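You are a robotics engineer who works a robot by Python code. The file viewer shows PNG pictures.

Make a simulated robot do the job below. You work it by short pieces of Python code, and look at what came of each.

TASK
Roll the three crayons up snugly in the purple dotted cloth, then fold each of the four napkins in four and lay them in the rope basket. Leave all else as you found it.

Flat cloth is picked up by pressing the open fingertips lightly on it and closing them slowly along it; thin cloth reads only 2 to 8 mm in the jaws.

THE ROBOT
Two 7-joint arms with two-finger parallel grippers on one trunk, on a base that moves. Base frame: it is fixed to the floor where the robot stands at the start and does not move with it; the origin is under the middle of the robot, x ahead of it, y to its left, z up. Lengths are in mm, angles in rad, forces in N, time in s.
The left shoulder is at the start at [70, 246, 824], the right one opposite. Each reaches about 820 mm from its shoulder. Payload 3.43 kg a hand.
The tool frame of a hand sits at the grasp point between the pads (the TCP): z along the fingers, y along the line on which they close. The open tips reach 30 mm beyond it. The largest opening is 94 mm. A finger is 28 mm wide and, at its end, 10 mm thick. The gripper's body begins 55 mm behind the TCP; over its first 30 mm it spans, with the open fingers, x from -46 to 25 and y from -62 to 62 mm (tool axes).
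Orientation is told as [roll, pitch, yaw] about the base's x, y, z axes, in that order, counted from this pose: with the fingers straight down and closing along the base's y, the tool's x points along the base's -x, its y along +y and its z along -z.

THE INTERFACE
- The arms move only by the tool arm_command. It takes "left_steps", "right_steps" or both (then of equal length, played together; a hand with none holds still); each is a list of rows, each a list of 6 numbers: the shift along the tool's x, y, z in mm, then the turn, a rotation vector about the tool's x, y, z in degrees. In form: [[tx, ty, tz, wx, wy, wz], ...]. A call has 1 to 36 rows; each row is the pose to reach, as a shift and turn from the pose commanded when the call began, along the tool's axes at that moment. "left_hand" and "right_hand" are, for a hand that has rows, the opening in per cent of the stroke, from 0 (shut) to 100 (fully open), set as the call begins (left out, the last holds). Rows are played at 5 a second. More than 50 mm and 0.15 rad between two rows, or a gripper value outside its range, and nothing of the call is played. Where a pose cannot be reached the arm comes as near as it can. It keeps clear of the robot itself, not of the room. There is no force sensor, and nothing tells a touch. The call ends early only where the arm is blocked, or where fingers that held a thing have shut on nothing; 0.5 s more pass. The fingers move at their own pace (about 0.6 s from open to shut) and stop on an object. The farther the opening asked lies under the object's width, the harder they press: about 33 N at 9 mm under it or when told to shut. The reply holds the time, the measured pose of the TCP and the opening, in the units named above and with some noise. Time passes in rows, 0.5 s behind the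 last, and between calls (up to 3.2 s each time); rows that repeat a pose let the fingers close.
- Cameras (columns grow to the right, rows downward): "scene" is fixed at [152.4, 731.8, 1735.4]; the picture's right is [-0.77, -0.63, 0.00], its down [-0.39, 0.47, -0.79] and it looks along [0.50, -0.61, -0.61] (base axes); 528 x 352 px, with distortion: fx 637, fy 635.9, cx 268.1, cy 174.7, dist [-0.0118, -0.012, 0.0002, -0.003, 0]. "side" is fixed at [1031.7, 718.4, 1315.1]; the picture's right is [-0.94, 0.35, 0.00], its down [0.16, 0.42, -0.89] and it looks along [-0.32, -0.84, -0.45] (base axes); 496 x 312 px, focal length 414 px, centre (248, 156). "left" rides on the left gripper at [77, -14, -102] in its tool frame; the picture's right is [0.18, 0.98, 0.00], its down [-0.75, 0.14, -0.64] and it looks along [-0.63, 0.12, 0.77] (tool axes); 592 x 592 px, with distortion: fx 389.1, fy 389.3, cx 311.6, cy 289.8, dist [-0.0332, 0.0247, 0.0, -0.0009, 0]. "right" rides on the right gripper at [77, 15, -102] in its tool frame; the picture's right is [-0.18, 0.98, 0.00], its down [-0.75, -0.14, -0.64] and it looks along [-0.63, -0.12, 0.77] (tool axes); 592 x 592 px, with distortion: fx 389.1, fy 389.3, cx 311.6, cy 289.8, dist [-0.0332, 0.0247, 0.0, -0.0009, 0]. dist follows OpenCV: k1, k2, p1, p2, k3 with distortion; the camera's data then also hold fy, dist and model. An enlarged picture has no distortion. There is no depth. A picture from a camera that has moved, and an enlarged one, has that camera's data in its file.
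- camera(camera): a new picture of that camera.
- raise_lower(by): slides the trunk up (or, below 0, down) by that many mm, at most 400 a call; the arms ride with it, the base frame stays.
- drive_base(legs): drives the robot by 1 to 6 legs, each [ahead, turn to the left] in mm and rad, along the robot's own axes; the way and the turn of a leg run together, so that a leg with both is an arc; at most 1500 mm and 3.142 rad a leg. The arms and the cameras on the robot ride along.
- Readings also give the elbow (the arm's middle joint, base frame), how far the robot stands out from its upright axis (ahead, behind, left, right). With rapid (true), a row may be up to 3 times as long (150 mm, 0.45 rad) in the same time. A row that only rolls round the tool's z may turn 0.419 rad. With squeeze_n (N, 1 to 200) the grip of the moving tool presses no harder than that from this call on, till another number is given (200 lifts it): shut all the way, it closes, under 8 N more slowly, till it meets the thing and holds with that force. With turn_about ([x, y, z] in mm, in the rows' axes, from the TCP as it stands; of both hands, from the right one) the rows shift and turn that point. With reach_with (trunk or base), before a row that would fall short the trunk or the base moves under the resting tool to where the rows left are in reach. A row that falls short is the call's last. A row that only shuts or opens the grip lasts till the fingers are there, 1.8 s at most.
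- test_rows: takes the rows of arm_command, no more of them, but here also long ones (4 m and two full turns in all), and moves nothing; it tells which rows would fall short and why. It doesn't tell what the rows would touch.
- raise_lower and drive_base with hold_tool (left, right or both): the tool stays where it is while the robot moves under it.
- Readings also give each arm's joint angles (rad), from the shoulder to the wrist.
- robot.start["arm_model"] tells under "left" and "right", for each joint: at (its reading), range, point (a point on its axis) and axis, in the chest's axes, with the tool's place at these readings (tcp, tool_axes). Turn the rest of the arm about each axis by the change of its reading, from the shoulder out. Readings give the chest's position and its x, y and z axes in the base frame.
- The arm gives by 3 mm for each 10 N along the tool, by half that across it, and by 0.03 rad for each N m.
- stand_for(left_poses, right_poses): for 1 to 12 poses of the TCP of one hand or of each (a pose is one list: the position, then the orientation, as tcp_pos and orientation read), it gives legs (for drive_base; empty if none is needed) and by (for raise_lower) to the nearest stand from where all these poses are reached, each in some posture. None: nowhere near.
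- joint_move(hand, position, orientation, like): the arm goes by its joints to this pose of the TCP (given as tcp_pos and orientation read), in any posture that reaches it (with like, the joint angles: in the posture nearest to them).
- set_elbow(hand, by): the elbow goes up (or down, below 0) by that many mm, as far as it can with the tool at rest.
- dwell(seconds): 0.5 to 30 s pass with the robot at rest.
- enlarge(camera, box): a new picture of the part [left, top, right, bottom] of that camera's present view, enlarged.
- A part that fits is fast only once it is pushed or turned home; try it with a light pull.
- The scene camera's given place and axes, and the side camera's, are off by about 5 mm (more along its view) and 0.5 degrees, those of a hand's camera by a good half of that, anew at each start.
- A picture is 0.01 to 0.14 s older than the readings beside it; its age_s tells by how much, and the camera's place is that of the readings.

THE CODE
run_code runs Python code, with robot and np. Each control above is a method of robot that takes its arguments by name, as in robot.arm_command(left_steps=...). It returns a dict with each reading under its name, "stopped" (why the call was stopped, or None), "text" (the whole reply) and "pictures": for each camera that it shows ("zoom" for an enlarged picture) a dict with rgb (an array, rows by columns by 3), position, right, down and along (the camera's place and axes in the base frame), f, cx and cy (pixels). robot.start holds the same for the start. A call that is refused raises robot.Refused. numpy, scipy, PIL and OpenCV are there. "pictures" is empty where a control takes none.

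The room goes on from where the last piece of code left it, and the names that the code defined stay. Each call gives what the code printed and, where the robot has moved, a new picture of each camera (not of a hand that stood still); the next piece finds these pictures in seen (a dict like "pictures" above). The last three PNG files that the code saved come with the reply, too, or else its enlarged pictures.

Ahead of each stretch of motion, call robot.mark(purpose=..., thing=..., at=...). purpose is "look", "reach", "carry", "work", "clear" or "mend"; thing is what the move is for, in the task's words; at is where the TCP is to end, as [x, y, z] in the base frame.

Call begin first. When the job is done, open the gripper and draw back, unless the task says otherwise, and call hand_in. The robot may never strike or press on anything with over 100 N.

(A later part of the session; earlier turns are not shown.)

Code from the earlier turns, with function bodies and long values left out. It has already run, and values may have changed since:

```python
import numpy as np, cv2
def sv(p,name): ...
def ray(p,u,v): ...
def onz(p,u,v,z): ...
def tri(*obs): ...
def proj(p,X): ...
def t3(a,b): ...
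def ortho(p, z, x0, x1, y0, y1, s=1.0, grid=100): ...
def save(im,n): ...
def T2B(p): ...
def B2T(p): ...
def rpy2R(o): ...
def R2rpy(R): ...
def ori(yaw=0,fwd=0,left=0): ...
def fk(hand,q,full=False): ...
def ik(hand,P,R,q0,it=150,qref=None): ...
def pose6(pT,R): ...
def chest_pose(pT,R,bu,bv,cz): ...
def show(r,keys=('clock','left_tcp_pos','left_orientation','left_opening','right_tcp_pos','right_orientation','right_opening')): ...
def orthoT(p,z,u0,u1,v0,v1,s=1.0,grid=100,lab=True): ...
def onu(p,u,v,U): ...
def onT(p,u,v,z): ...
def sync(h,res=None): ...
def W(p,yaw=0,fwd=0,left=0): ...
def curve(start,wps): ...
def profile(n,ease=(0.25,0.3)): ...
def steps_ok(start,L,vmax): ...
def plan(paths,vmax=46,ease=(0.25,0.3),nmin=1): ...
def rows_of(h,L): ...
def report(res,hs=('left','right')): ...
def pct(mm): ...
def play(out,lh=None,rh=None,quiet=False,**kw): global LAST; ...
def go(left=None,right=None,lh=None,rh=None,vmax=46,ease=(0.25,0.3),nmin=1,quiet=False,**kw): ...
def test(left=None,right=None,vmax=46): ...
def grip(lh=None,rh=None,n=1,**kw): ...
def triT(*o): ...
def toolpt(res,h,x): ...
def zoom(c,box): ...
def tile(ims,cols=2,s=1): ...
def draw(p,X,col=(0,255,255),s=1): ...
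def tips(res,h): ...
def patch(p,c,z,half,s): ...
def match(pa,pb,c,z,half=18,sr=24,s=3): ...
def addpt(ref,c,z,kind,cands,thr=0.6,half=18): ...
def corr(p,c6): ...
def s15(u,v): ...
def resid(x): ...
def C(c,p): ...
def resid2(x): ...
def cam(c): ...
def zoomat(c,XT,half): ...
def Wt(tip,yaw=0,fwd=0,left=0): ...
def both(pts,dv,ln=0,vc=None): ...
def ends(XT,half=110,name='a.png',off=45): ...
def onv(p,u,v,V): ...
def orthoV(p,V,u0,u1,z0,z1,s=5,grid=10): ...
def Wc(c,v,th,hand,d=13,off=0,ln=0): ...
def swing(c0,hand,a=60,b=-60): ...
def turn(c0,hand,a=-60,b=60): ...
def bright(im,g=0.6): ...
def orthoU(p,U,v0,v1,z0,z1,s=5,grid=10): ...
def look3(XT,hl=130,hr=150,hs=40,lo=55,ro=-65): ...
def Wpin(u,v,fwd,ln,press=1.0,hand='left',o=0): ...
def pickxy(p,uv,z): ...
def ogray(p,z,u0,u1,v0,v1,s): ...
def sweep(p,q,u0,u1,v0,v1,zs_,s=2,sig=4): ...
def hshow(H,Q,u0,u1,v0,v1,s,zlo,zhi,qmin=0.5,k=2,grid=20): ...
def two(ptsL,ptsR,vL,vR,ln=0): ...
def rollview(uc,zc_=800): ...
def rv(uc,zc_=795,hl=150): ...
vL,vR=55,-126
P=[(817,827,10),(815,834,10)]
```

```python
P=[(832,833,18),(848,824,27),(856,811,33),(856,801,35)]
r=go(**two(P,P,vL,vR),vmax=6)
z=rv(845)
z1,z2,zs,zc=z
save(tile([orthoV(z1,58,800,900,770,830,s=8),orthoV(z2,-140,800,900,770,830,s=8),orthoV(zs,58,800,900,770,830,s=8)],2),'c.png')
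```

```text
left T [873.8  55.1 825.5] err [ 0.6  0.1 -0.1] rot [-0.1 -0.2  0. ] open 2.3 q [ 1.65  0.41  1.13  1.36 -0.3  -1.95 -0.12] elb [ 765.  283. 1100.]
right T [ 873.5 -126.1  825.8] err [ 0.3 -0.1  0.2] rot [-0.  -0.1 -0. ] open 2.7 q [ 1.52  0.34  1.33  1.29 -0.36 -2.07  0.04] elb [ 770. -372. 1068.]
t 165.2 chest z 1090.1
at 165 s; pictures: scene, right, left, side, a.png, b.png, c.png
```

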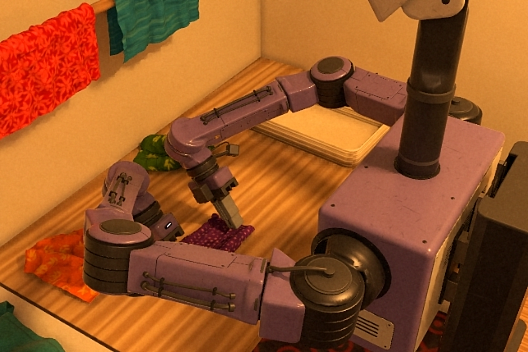

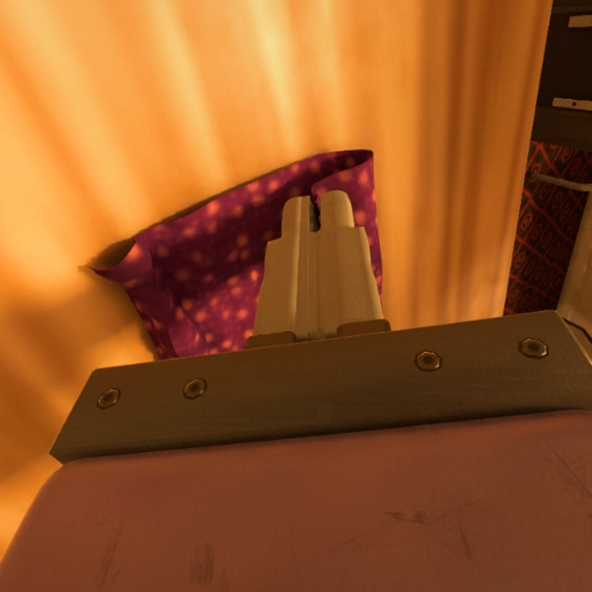

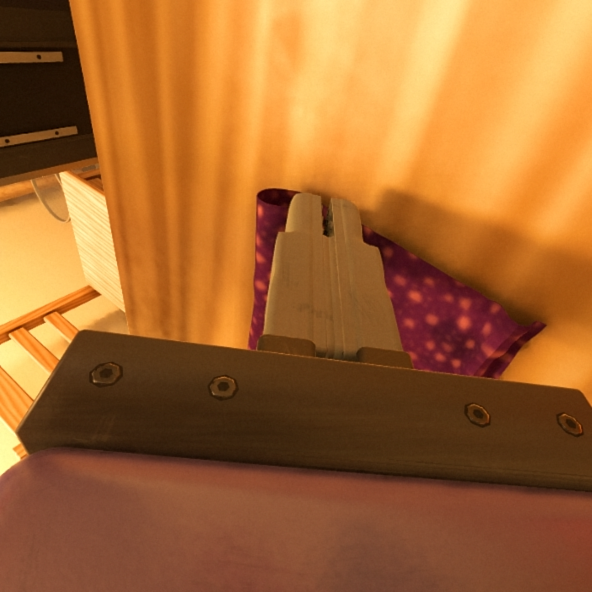

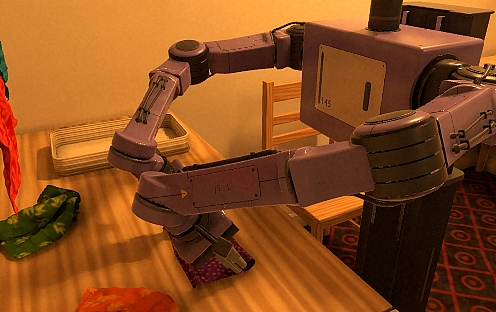

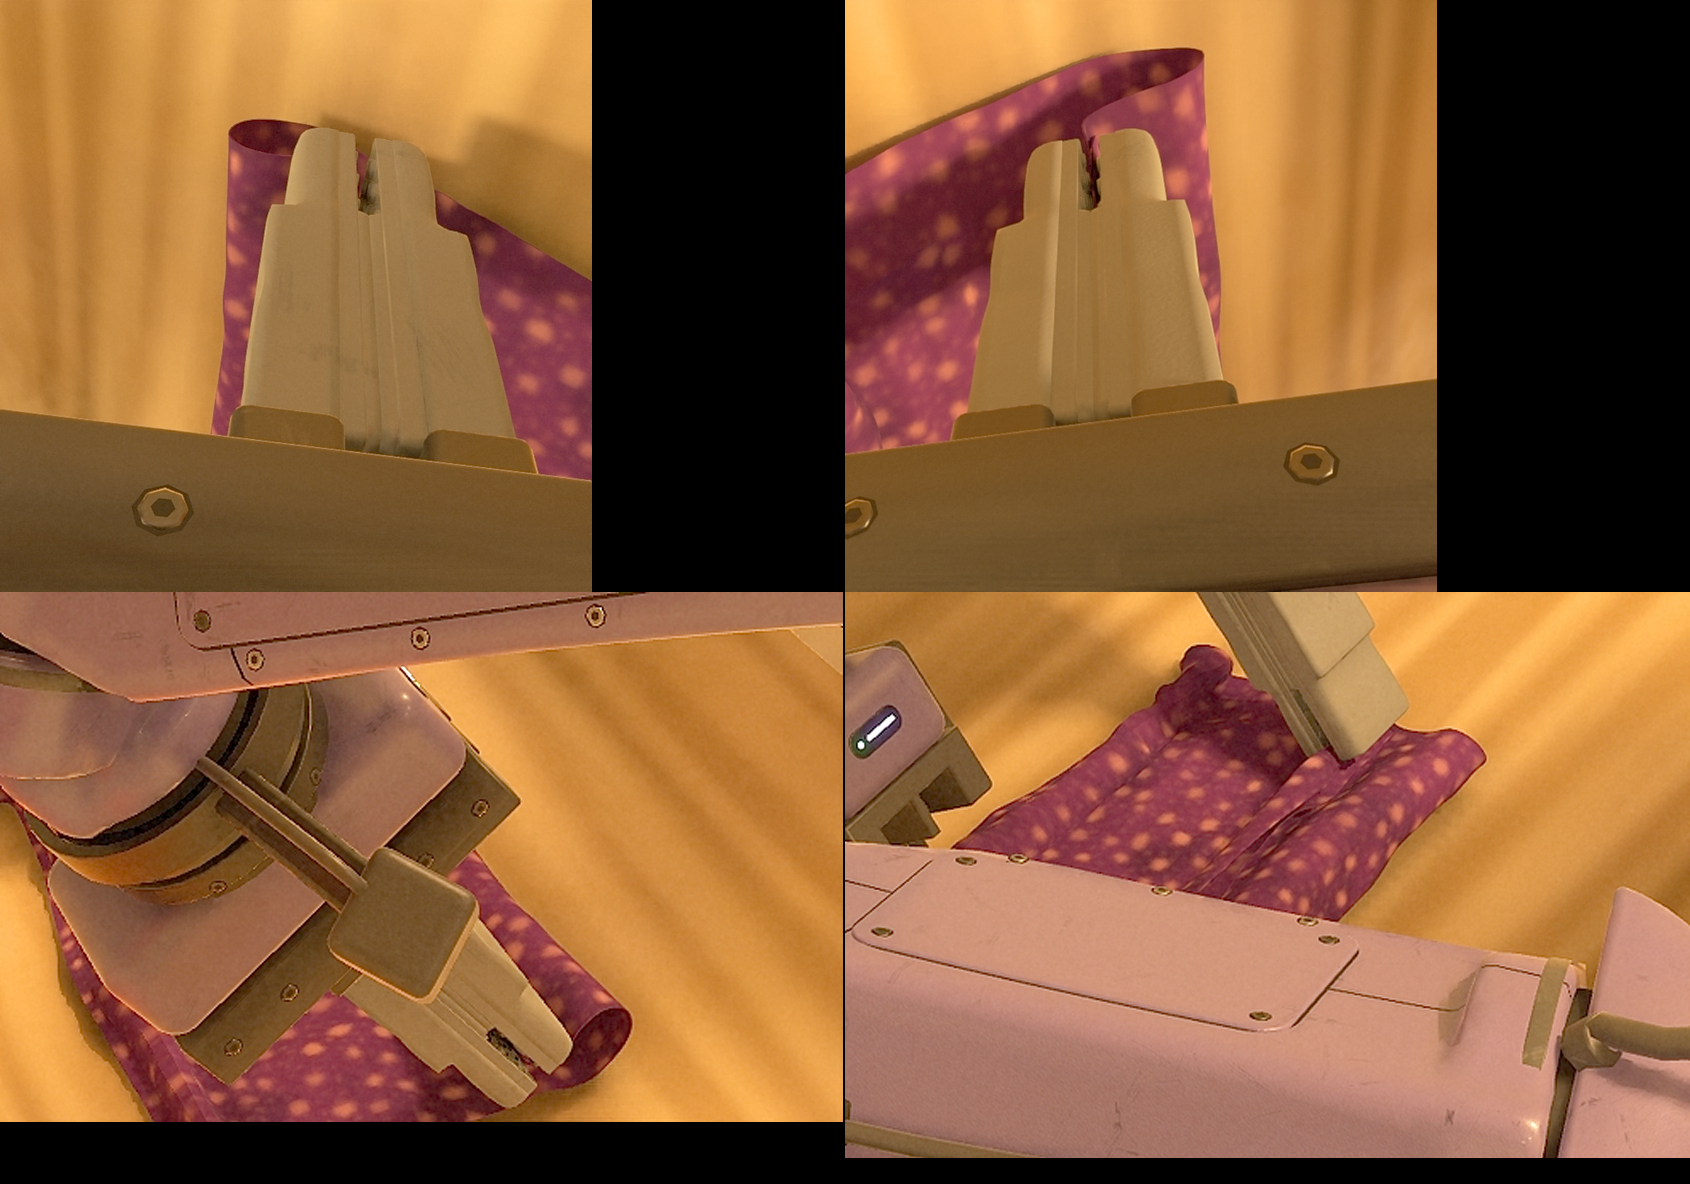

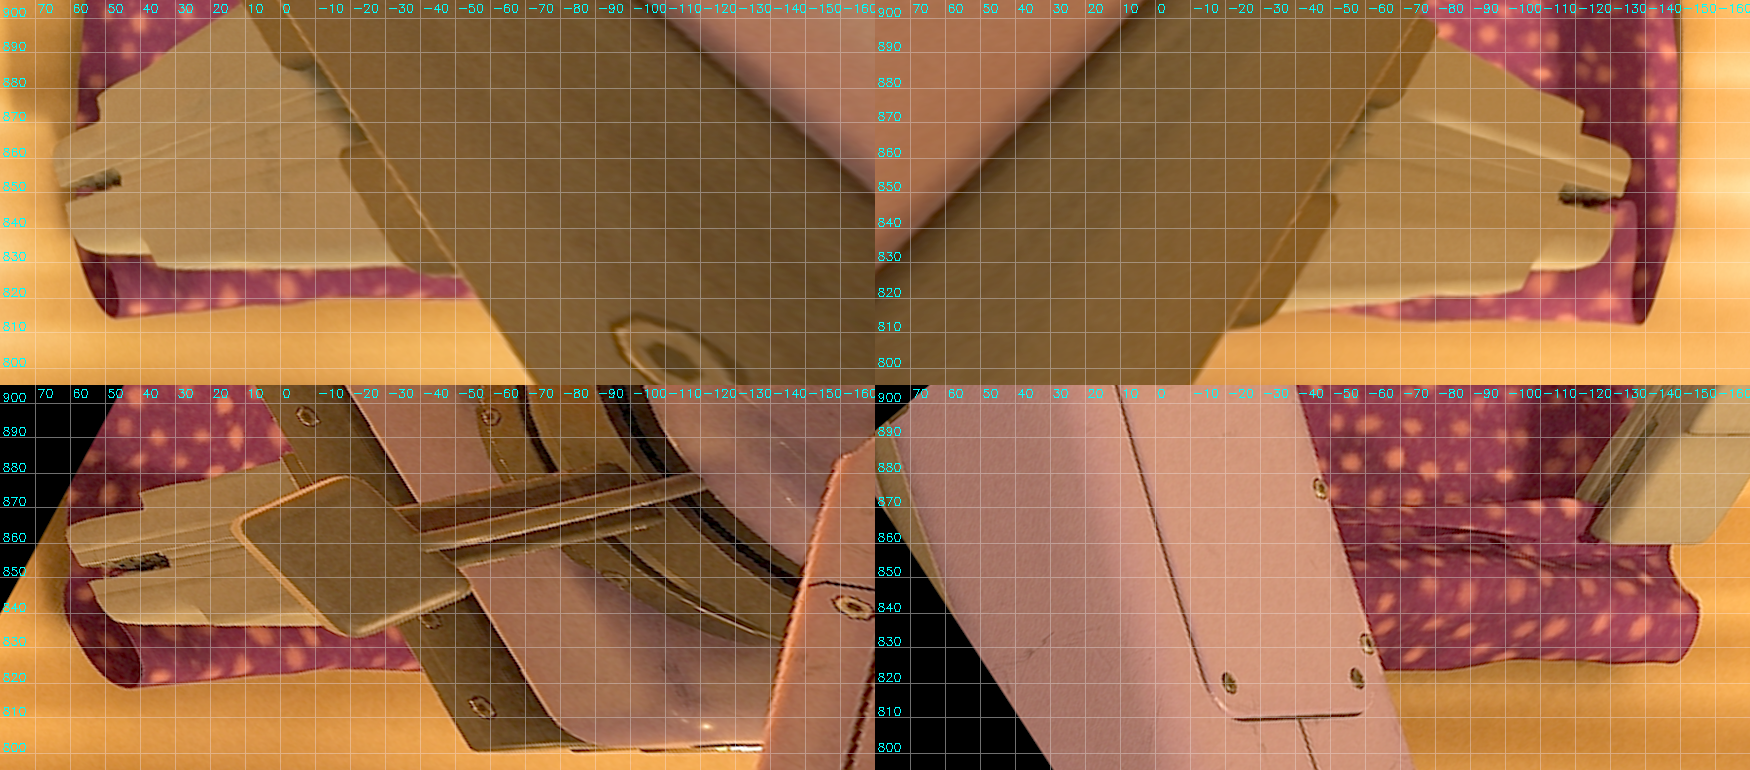

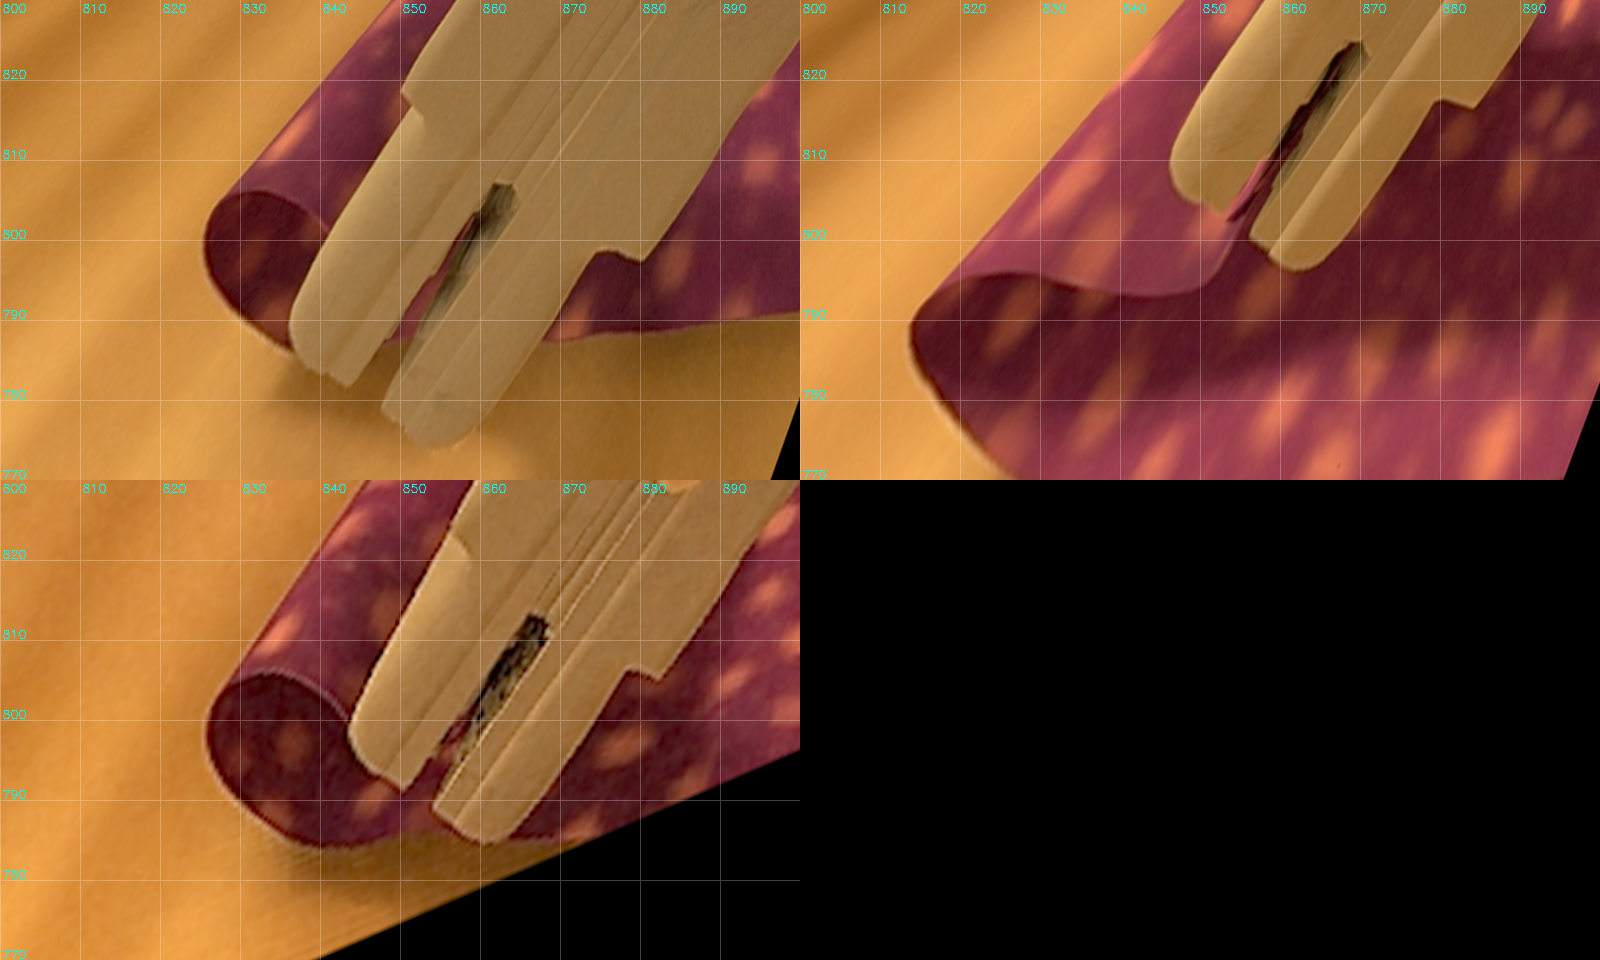

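```python
robot.mark(purpose='clear',thing='purple dotted cloth',at=list(Wt([872,vL,815],-90,30,0)[0]))
r=go(**two([(857,799,35)],[(857,799,35)],vL,vR),lh=11,rh=11,nmin=2,quiet=True)
robot.mark(purpose='reach',thing='purple dotted cloth',at=list(Wt([942,22,780],-90,0,0)[0]))
L=[Wt([872,55,812],-90,32),Wt([905,42,818],-90,16),Wt([938,24,808],-90,0)]
R=[Wt([872,-126,812],90,32),Wt([902,-120,818],90,16),Wt([930,-112,808],90,0)]
r=go(left=L,right=R,vmax=14)
pl=cam('left'); pr=cam('right'); zs=zoomat('side',[885,-40,790],45); zc=zoomat('scene',[885,-60,790],45)
z1=zoomat('left',[890,30,790],200); z2=zoomat('right',[885,-110,790],200)
save(tile([bright(z1['rgb']),bright(z2['rgb']),cv2.resize(bright(zs['rgb']),None,fx=1.7,fy=1.7,interpolation=cv2.INTER_CUBIC),cv2.resize(bright(zc['rgb']),None,fx=1.6,fy=1.6,interpolation=cv2.INTER_CUBIC)],2),'a.png')
B=(800,980,-170,80)
save(tile([bright(orthoT(p,783,*B,s=3.5,grid=10)) for p in (pl,pr,zs,zc)],2),'b.png')
```

```text
left T [938.8  23.5 838.1] err [ 0.8 -0.5  0.1] rot [0.2 0.2 0. ] open 11.0 q [ 1.73  0.45  1.2   1.57 -0.98 -1.52 -0.05] elb [ 760.  292. 1122.]
right T [ 930.1 -112.5  837.9] err [ 0.1 -0.5 -0.1] rot [-0.2  0.1  0. ] open 10.6 q [ 1.57  0.44  1.4   1.57 -1.06 -1.68  0.07] elb [ 762. -397. 1085.]
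t 169.2 chest z 1089.8
at 169 s; pictures: scene, right, left, side, a.png, b.png
```

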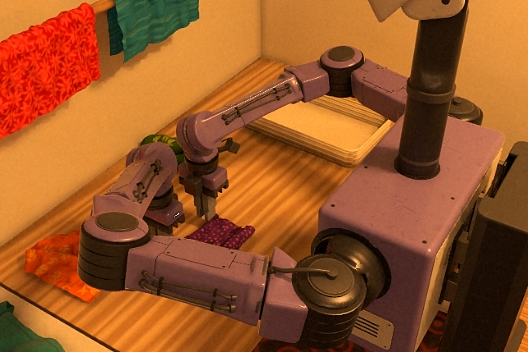

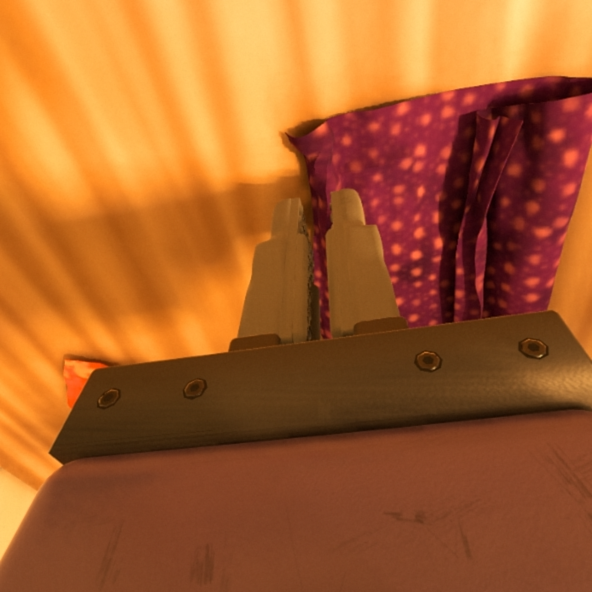

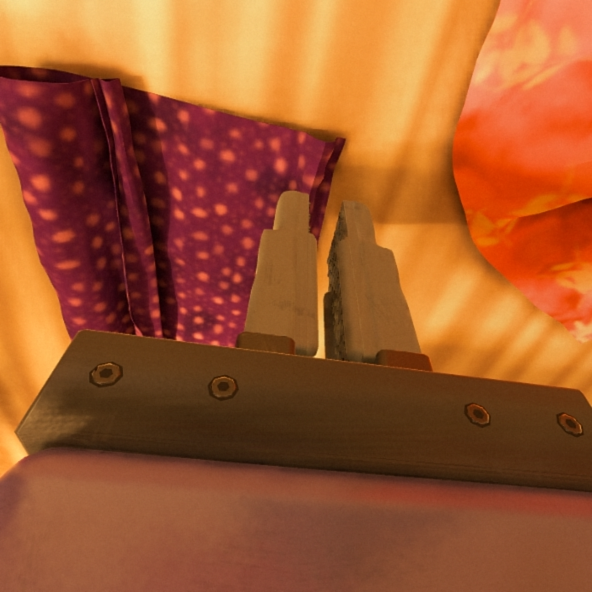

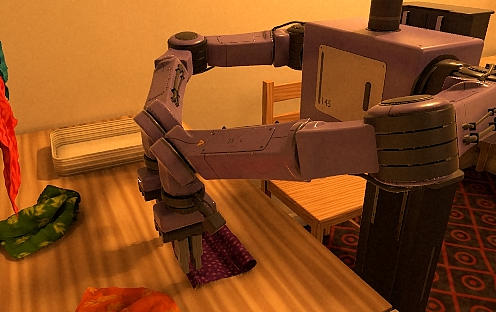

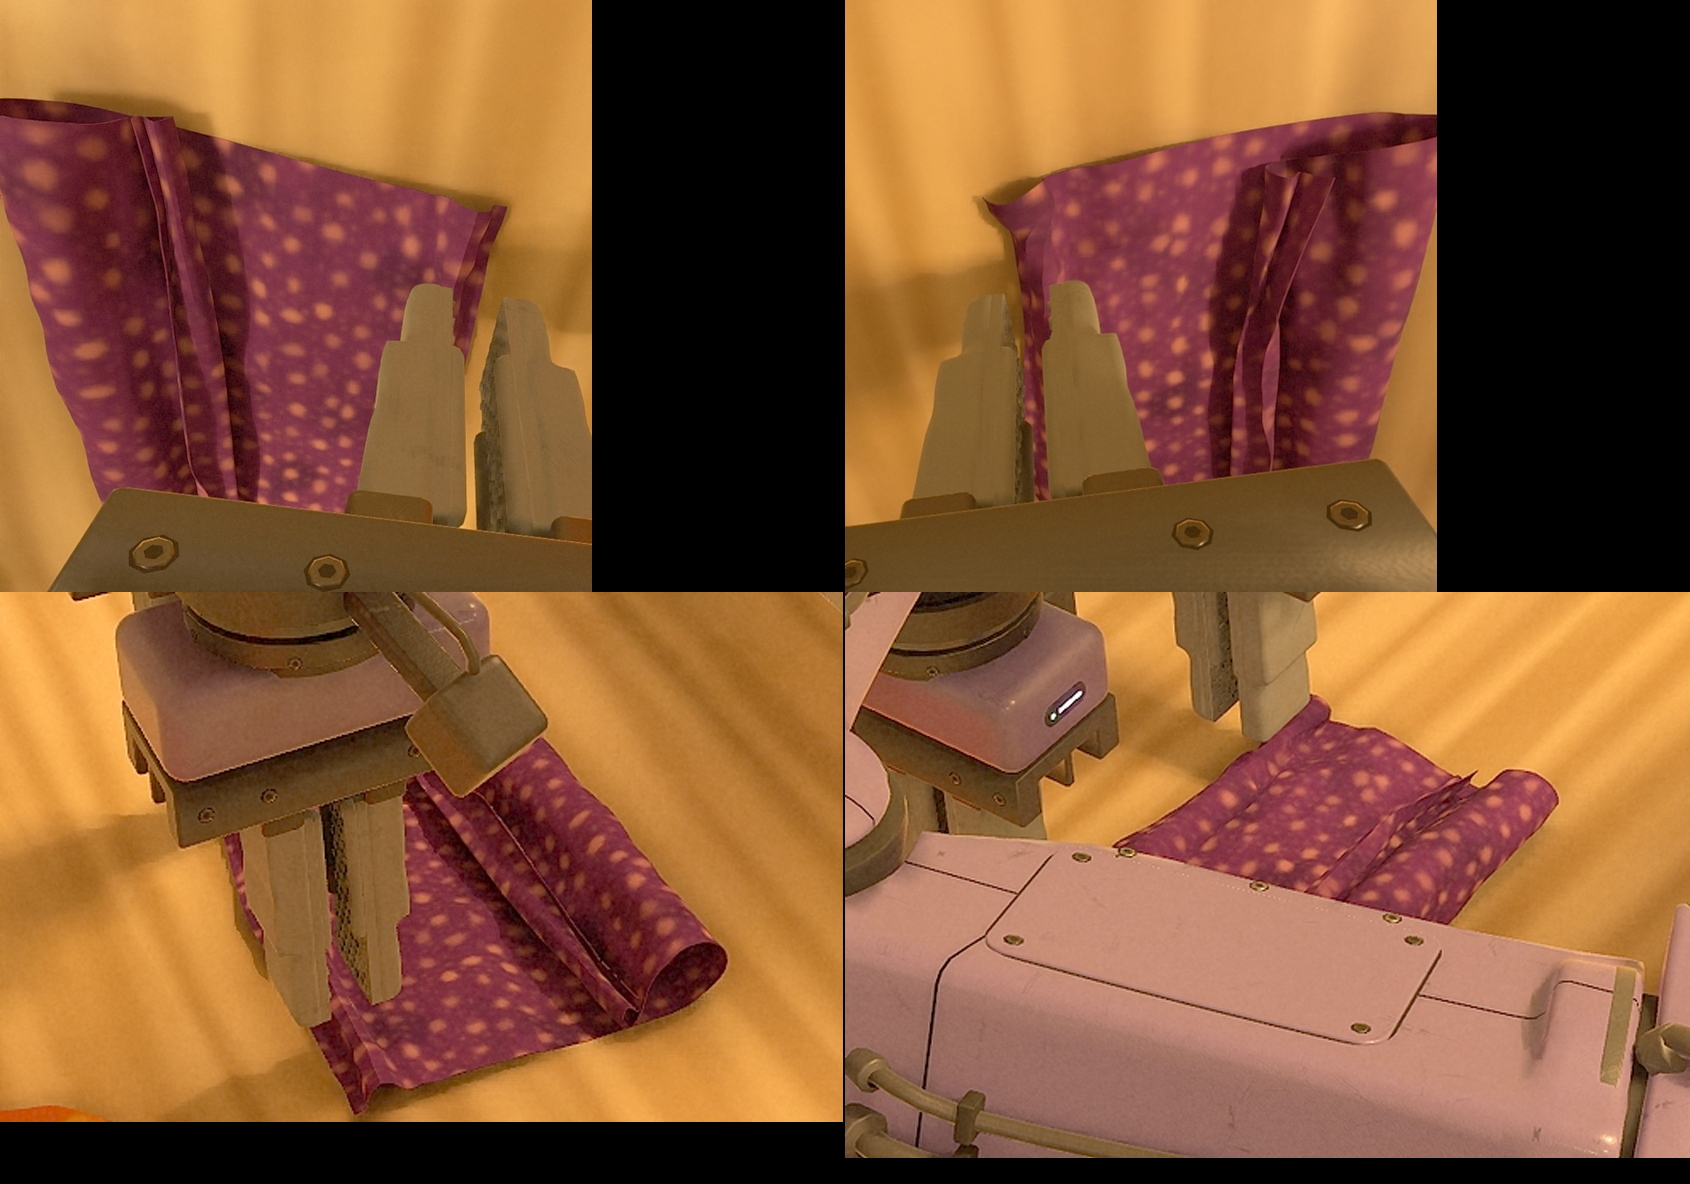

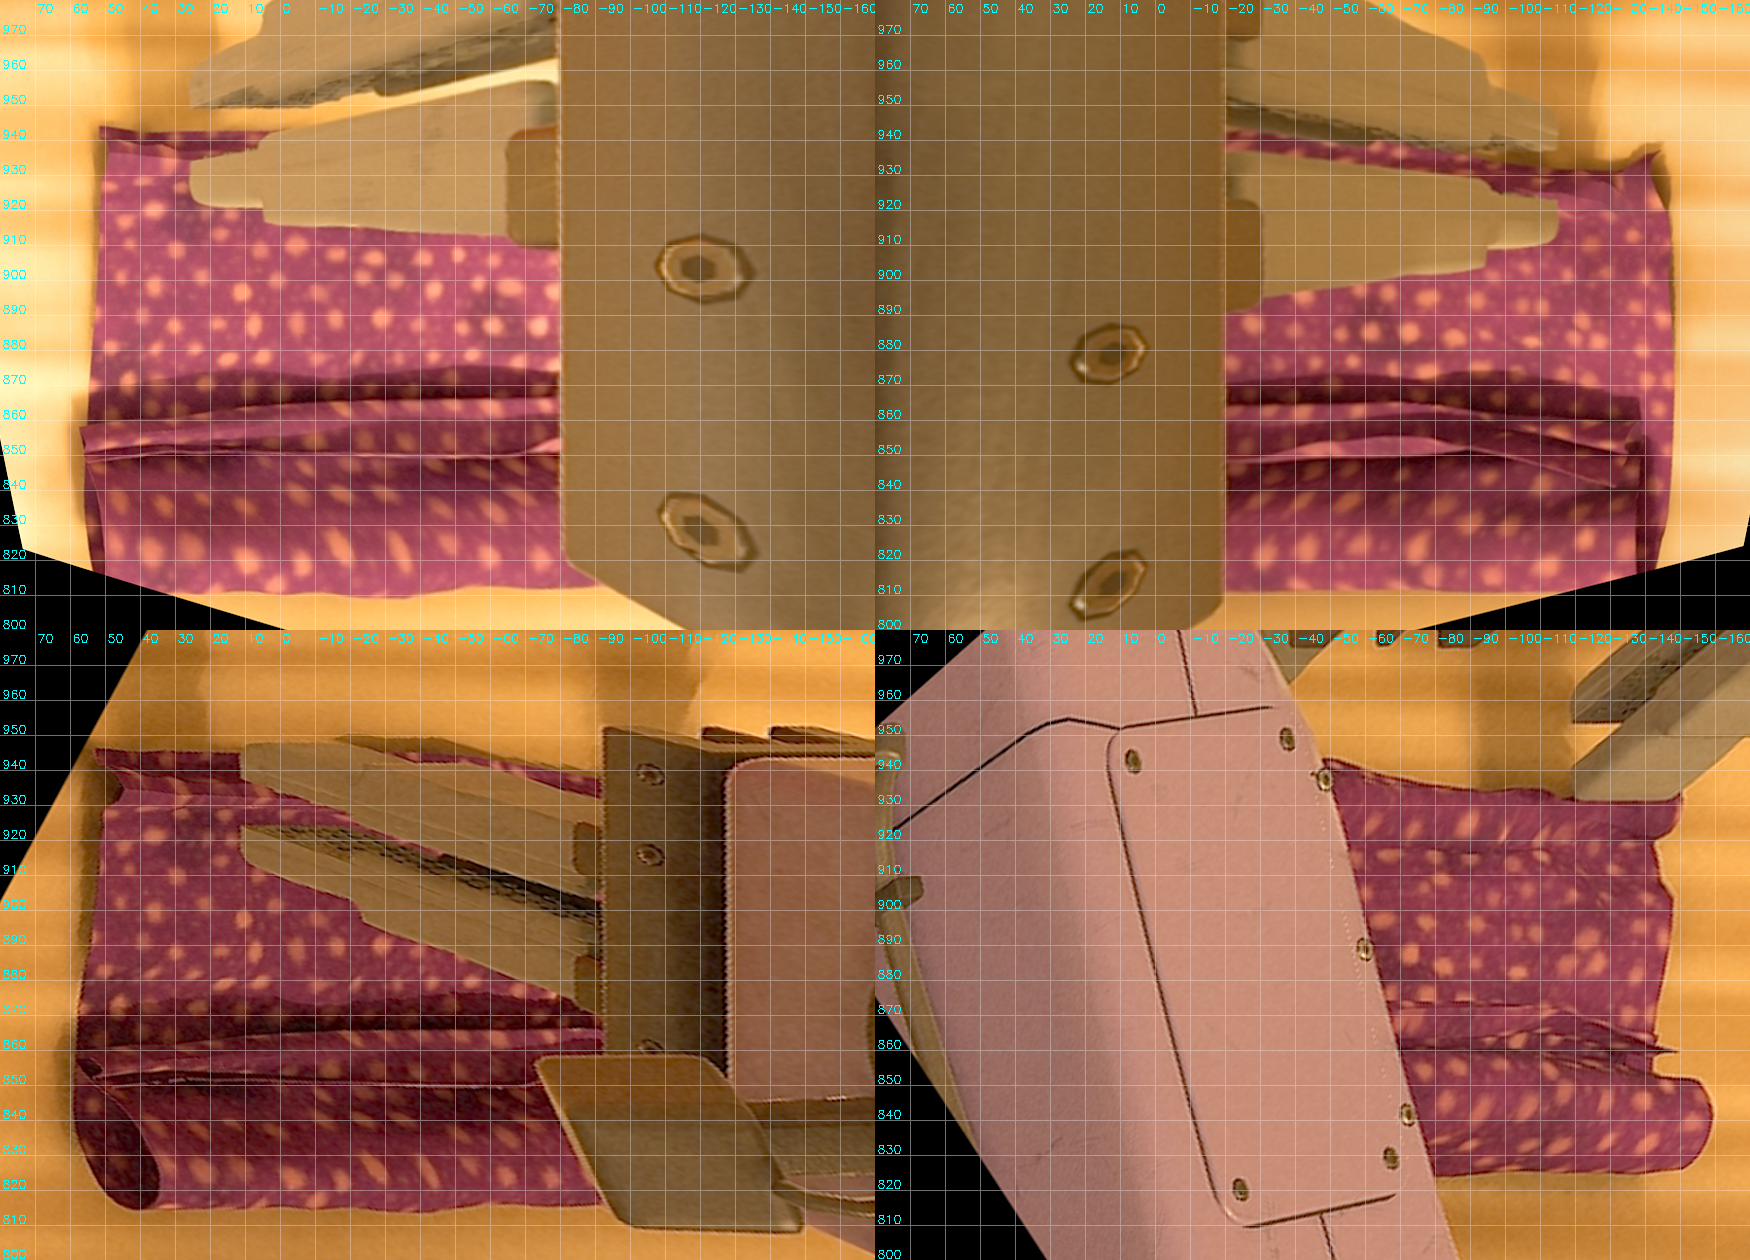

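```python
vL,vR=22,-112
r=go(left=[Wt([934.5,vL,795],-90,0),Wt([934.5,vL,780.5],-90,0)],right=[Wt([924.5,vR,795],90,0),Wt([924.5,vR,780.5],90,0)],lh=19,rh=19,vmax=9)
r=grip(lh=0,rh=0,squeeze_n=6)
pl=cam('left'); pr=cam('right'); zs=zoomat('side',[885,-40,790],45); zc=zoomat('scene',[885,-60,790],45)
z1=zoomat('left',[900,30,790],170); z2=zoomat('right',[895,-110,790],170)
save(tile([bright(z1['rgb']),bright(z2['rgb']),cv2.resize(bright(zs['rgb']),None,fx=1.7,fy=1.7,interpolation=cv2.INTER_CUBIC),cv2.resize(bright(zc['rgb']),None,fx=1.6,fy=1.6,interpolation=cv2.INTER_CUBIC)],2),'a.png')
B=(800,960,-170,80)
save(tile([bright(orthoT(p,783,*B,s=3.5,grid=10)) for p in (pl,pr,zs,zc)],2),'b.png')
```

```text
left T [934.5  21.8 810.9] err [-0.  -0.2  0.4] rot [ 0.1  0.1 -0.1] open 19.4 q [ 1.69  0.44  1.18  1.56 -1.03 -1.46 -0.06] elb [ 763.  288. 1111.]
right T [ 924.5 -112.2  810.8] err [-0.  -0.2  0.3] rot [-0.2  0.1  0. ] open 18.6 q [ 1.53  0.43  1.37  1.57 -1.12 -1.62  0.06] elb [ 762. -397. 1074.]
t 170.7 chest z 1089.8
left T [934.9  22.1 811. ] err [0.4 0.1 0.5] rot [ 0.1  0.2 -0.1] open 1.5 q [ 1.69  0.44  1.18  1.56 -1.03 -1.46 -0.06] elb [ 763.  288. 1111.]
right T [ 924.7 -112.2  811.1] err [ 0.2 -0.2  0.6] rot [-0.1  0.1  0. ] open 4.6 q [ 1.54  0.43  1.37  1.57 -1.12 -1.62  0.06] elb [ 762. -397. 1074.]
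t 171.9 chest z 1089.8
at 172 s; pictures: scene, right, left, side, a.png, b.png
```

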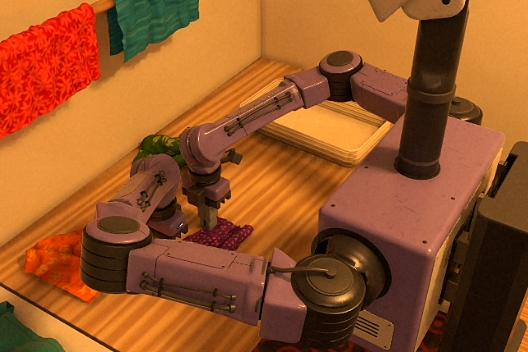

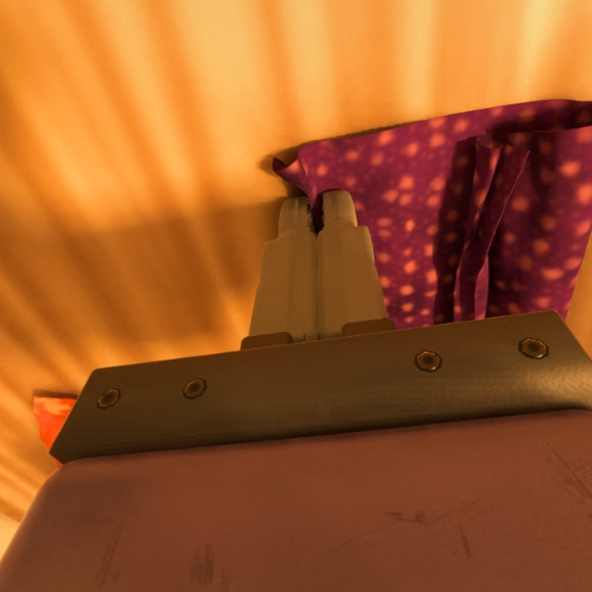

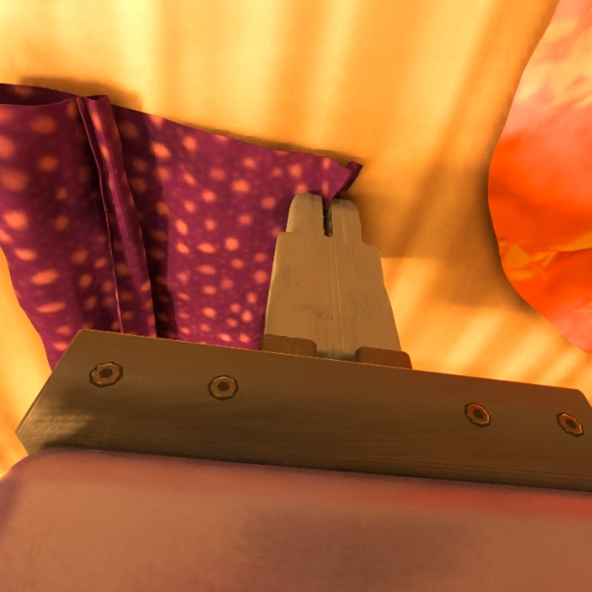

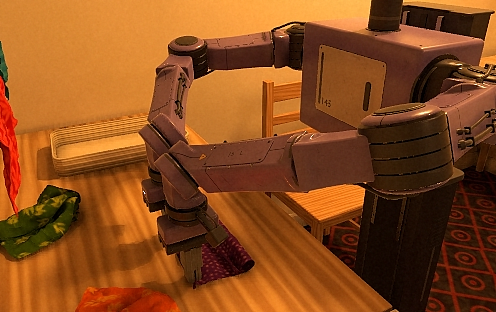

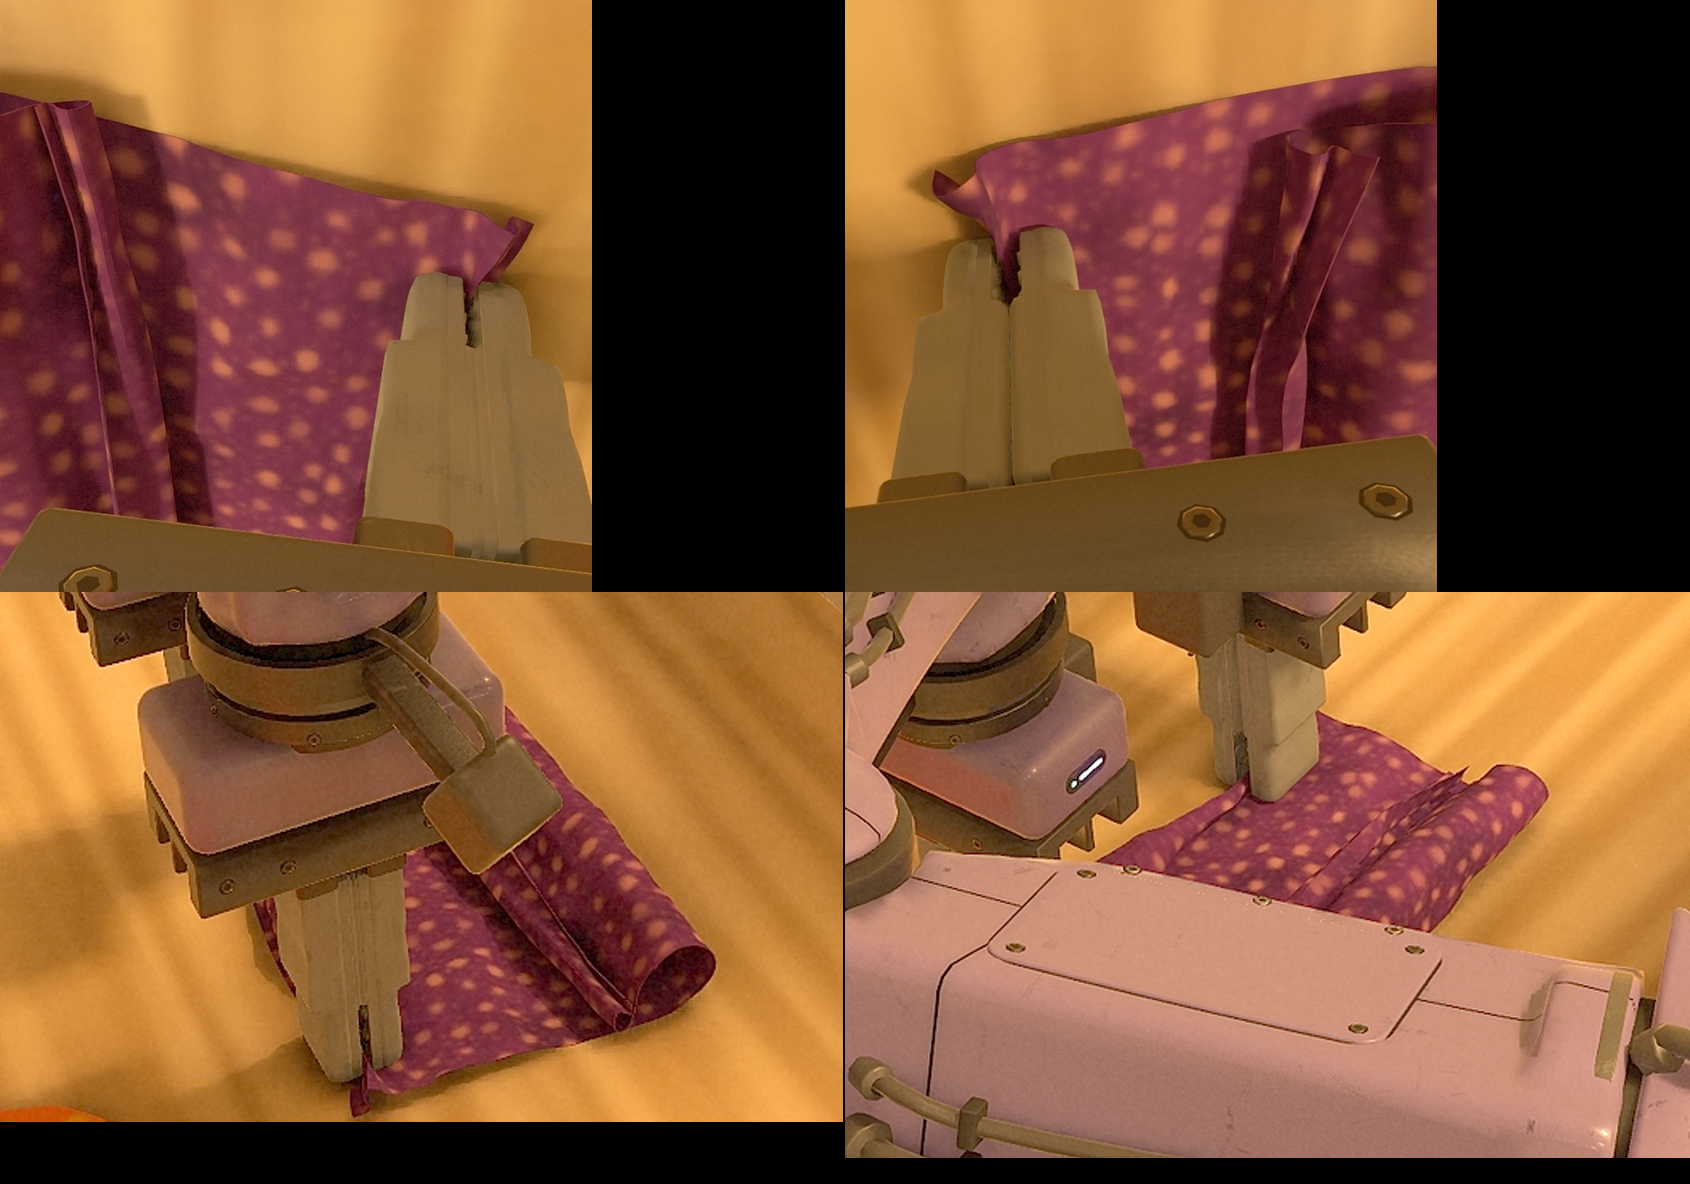

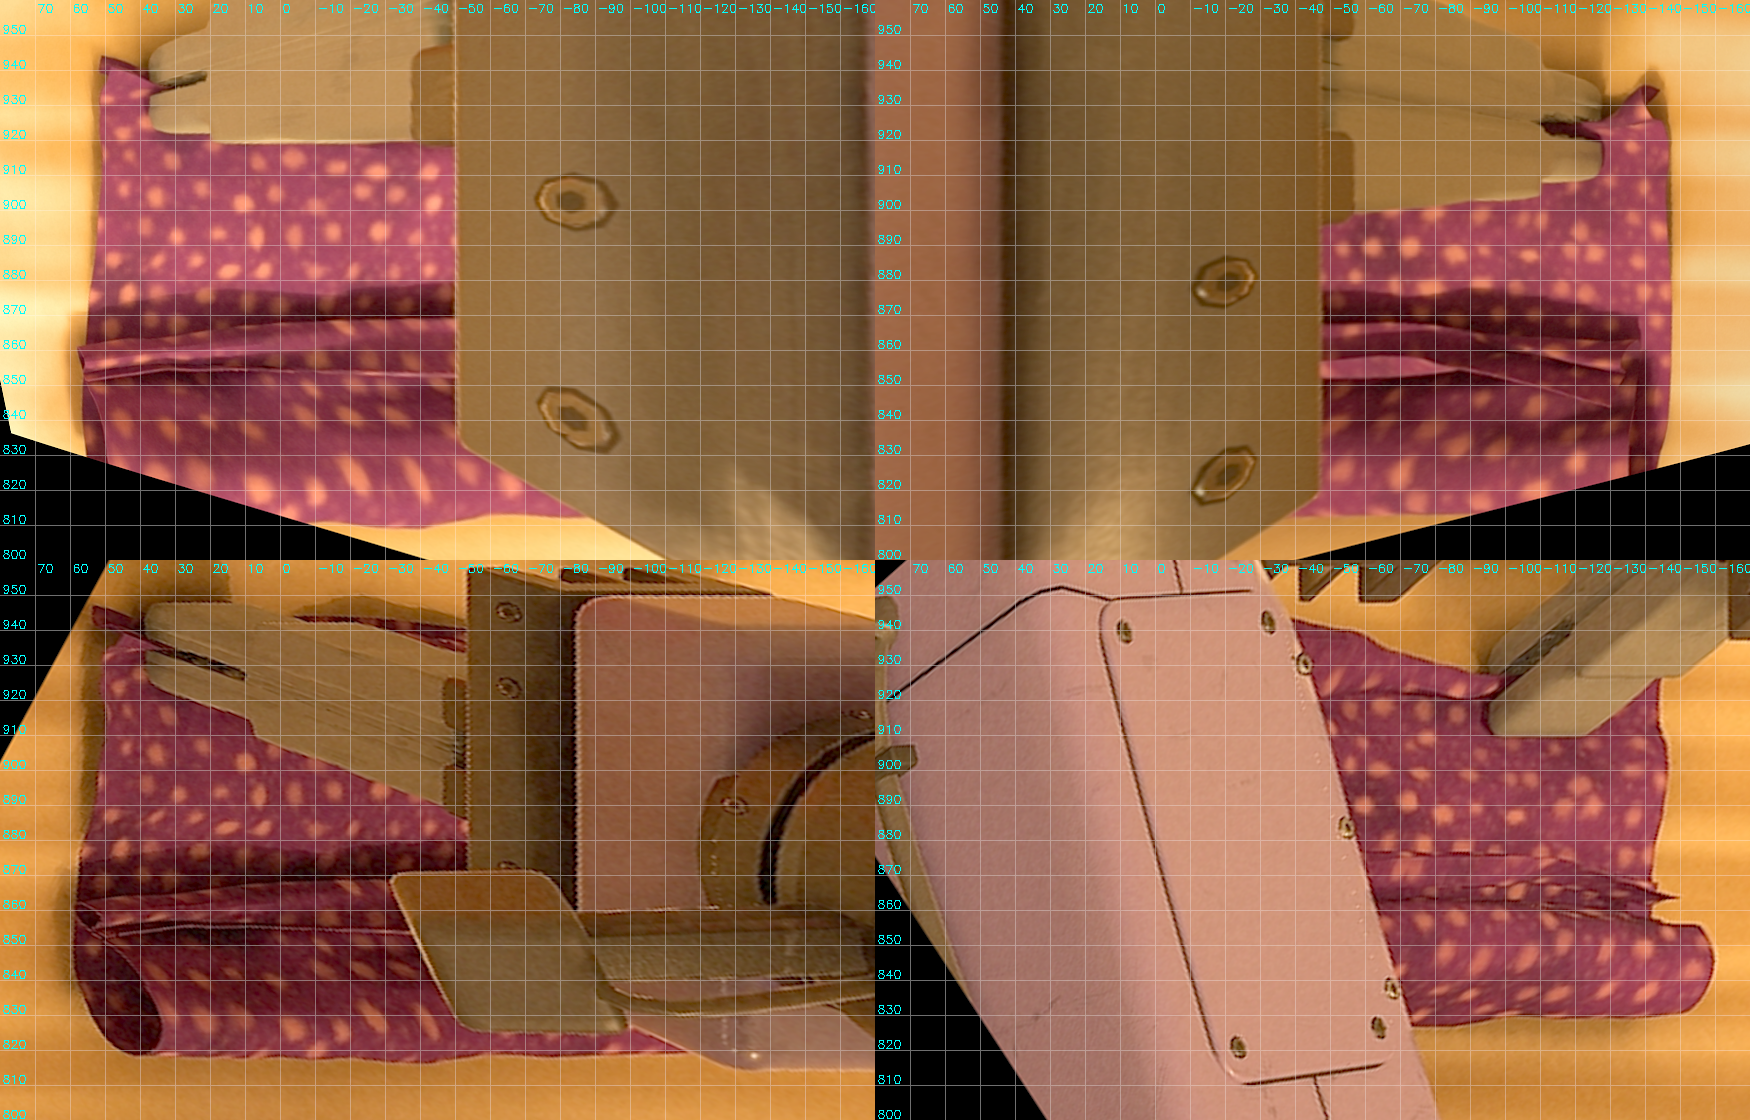

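```python
robot.mark(purpose='work',thing='purple dotted cloth',at=list(Wt([809,vL,794],-90,-24,0)[0]))
PL=[(932,796,0),(922,819,0),(894,847,0),(860,855.5,-6),(828,847.5,-15)]
PR=[(922,795,0),(914,815,0),(889,839.5,0),(860,846.5,-6),(832,839.5,-15)]
r=go(**two(PL,PR,vL,vR),vmax=10,squeeze_n=15)
z=rv(840,800,hl=130)
z1,z2,zs,zc=z
save(tile([orthoV(z1,57,800,900,770,840,s=8),orthoV(z2,-141,800,900,770,840,s=8),orthoV(zs,57,800,900,770,840,s=8)],2),'c.png')
```

```text
left T [820.2  21.9 876.3] err [-0.  -0.1 -0.2] rot [-0.1  0.2  0. ] open 1.9 q [ 1.96  0.61  1.12  2.23 -1.3  -1.44  0.46] elb [ 727.  335. 1174.]
right T [ 824.2 -112.3  869. ] err [-0.  -0.3  0.5] rot [ 0.   0.3 -0. ] open 1.9 q [ 1.73  0.59  1.32  2.17 -1.33 -1.63  0.53] elb [ 743. -440. 1122.]
t 177.1 chest z 1089.1
at 177 s; pictures: scene, right, left, side, a.png, b.png, c.png
```

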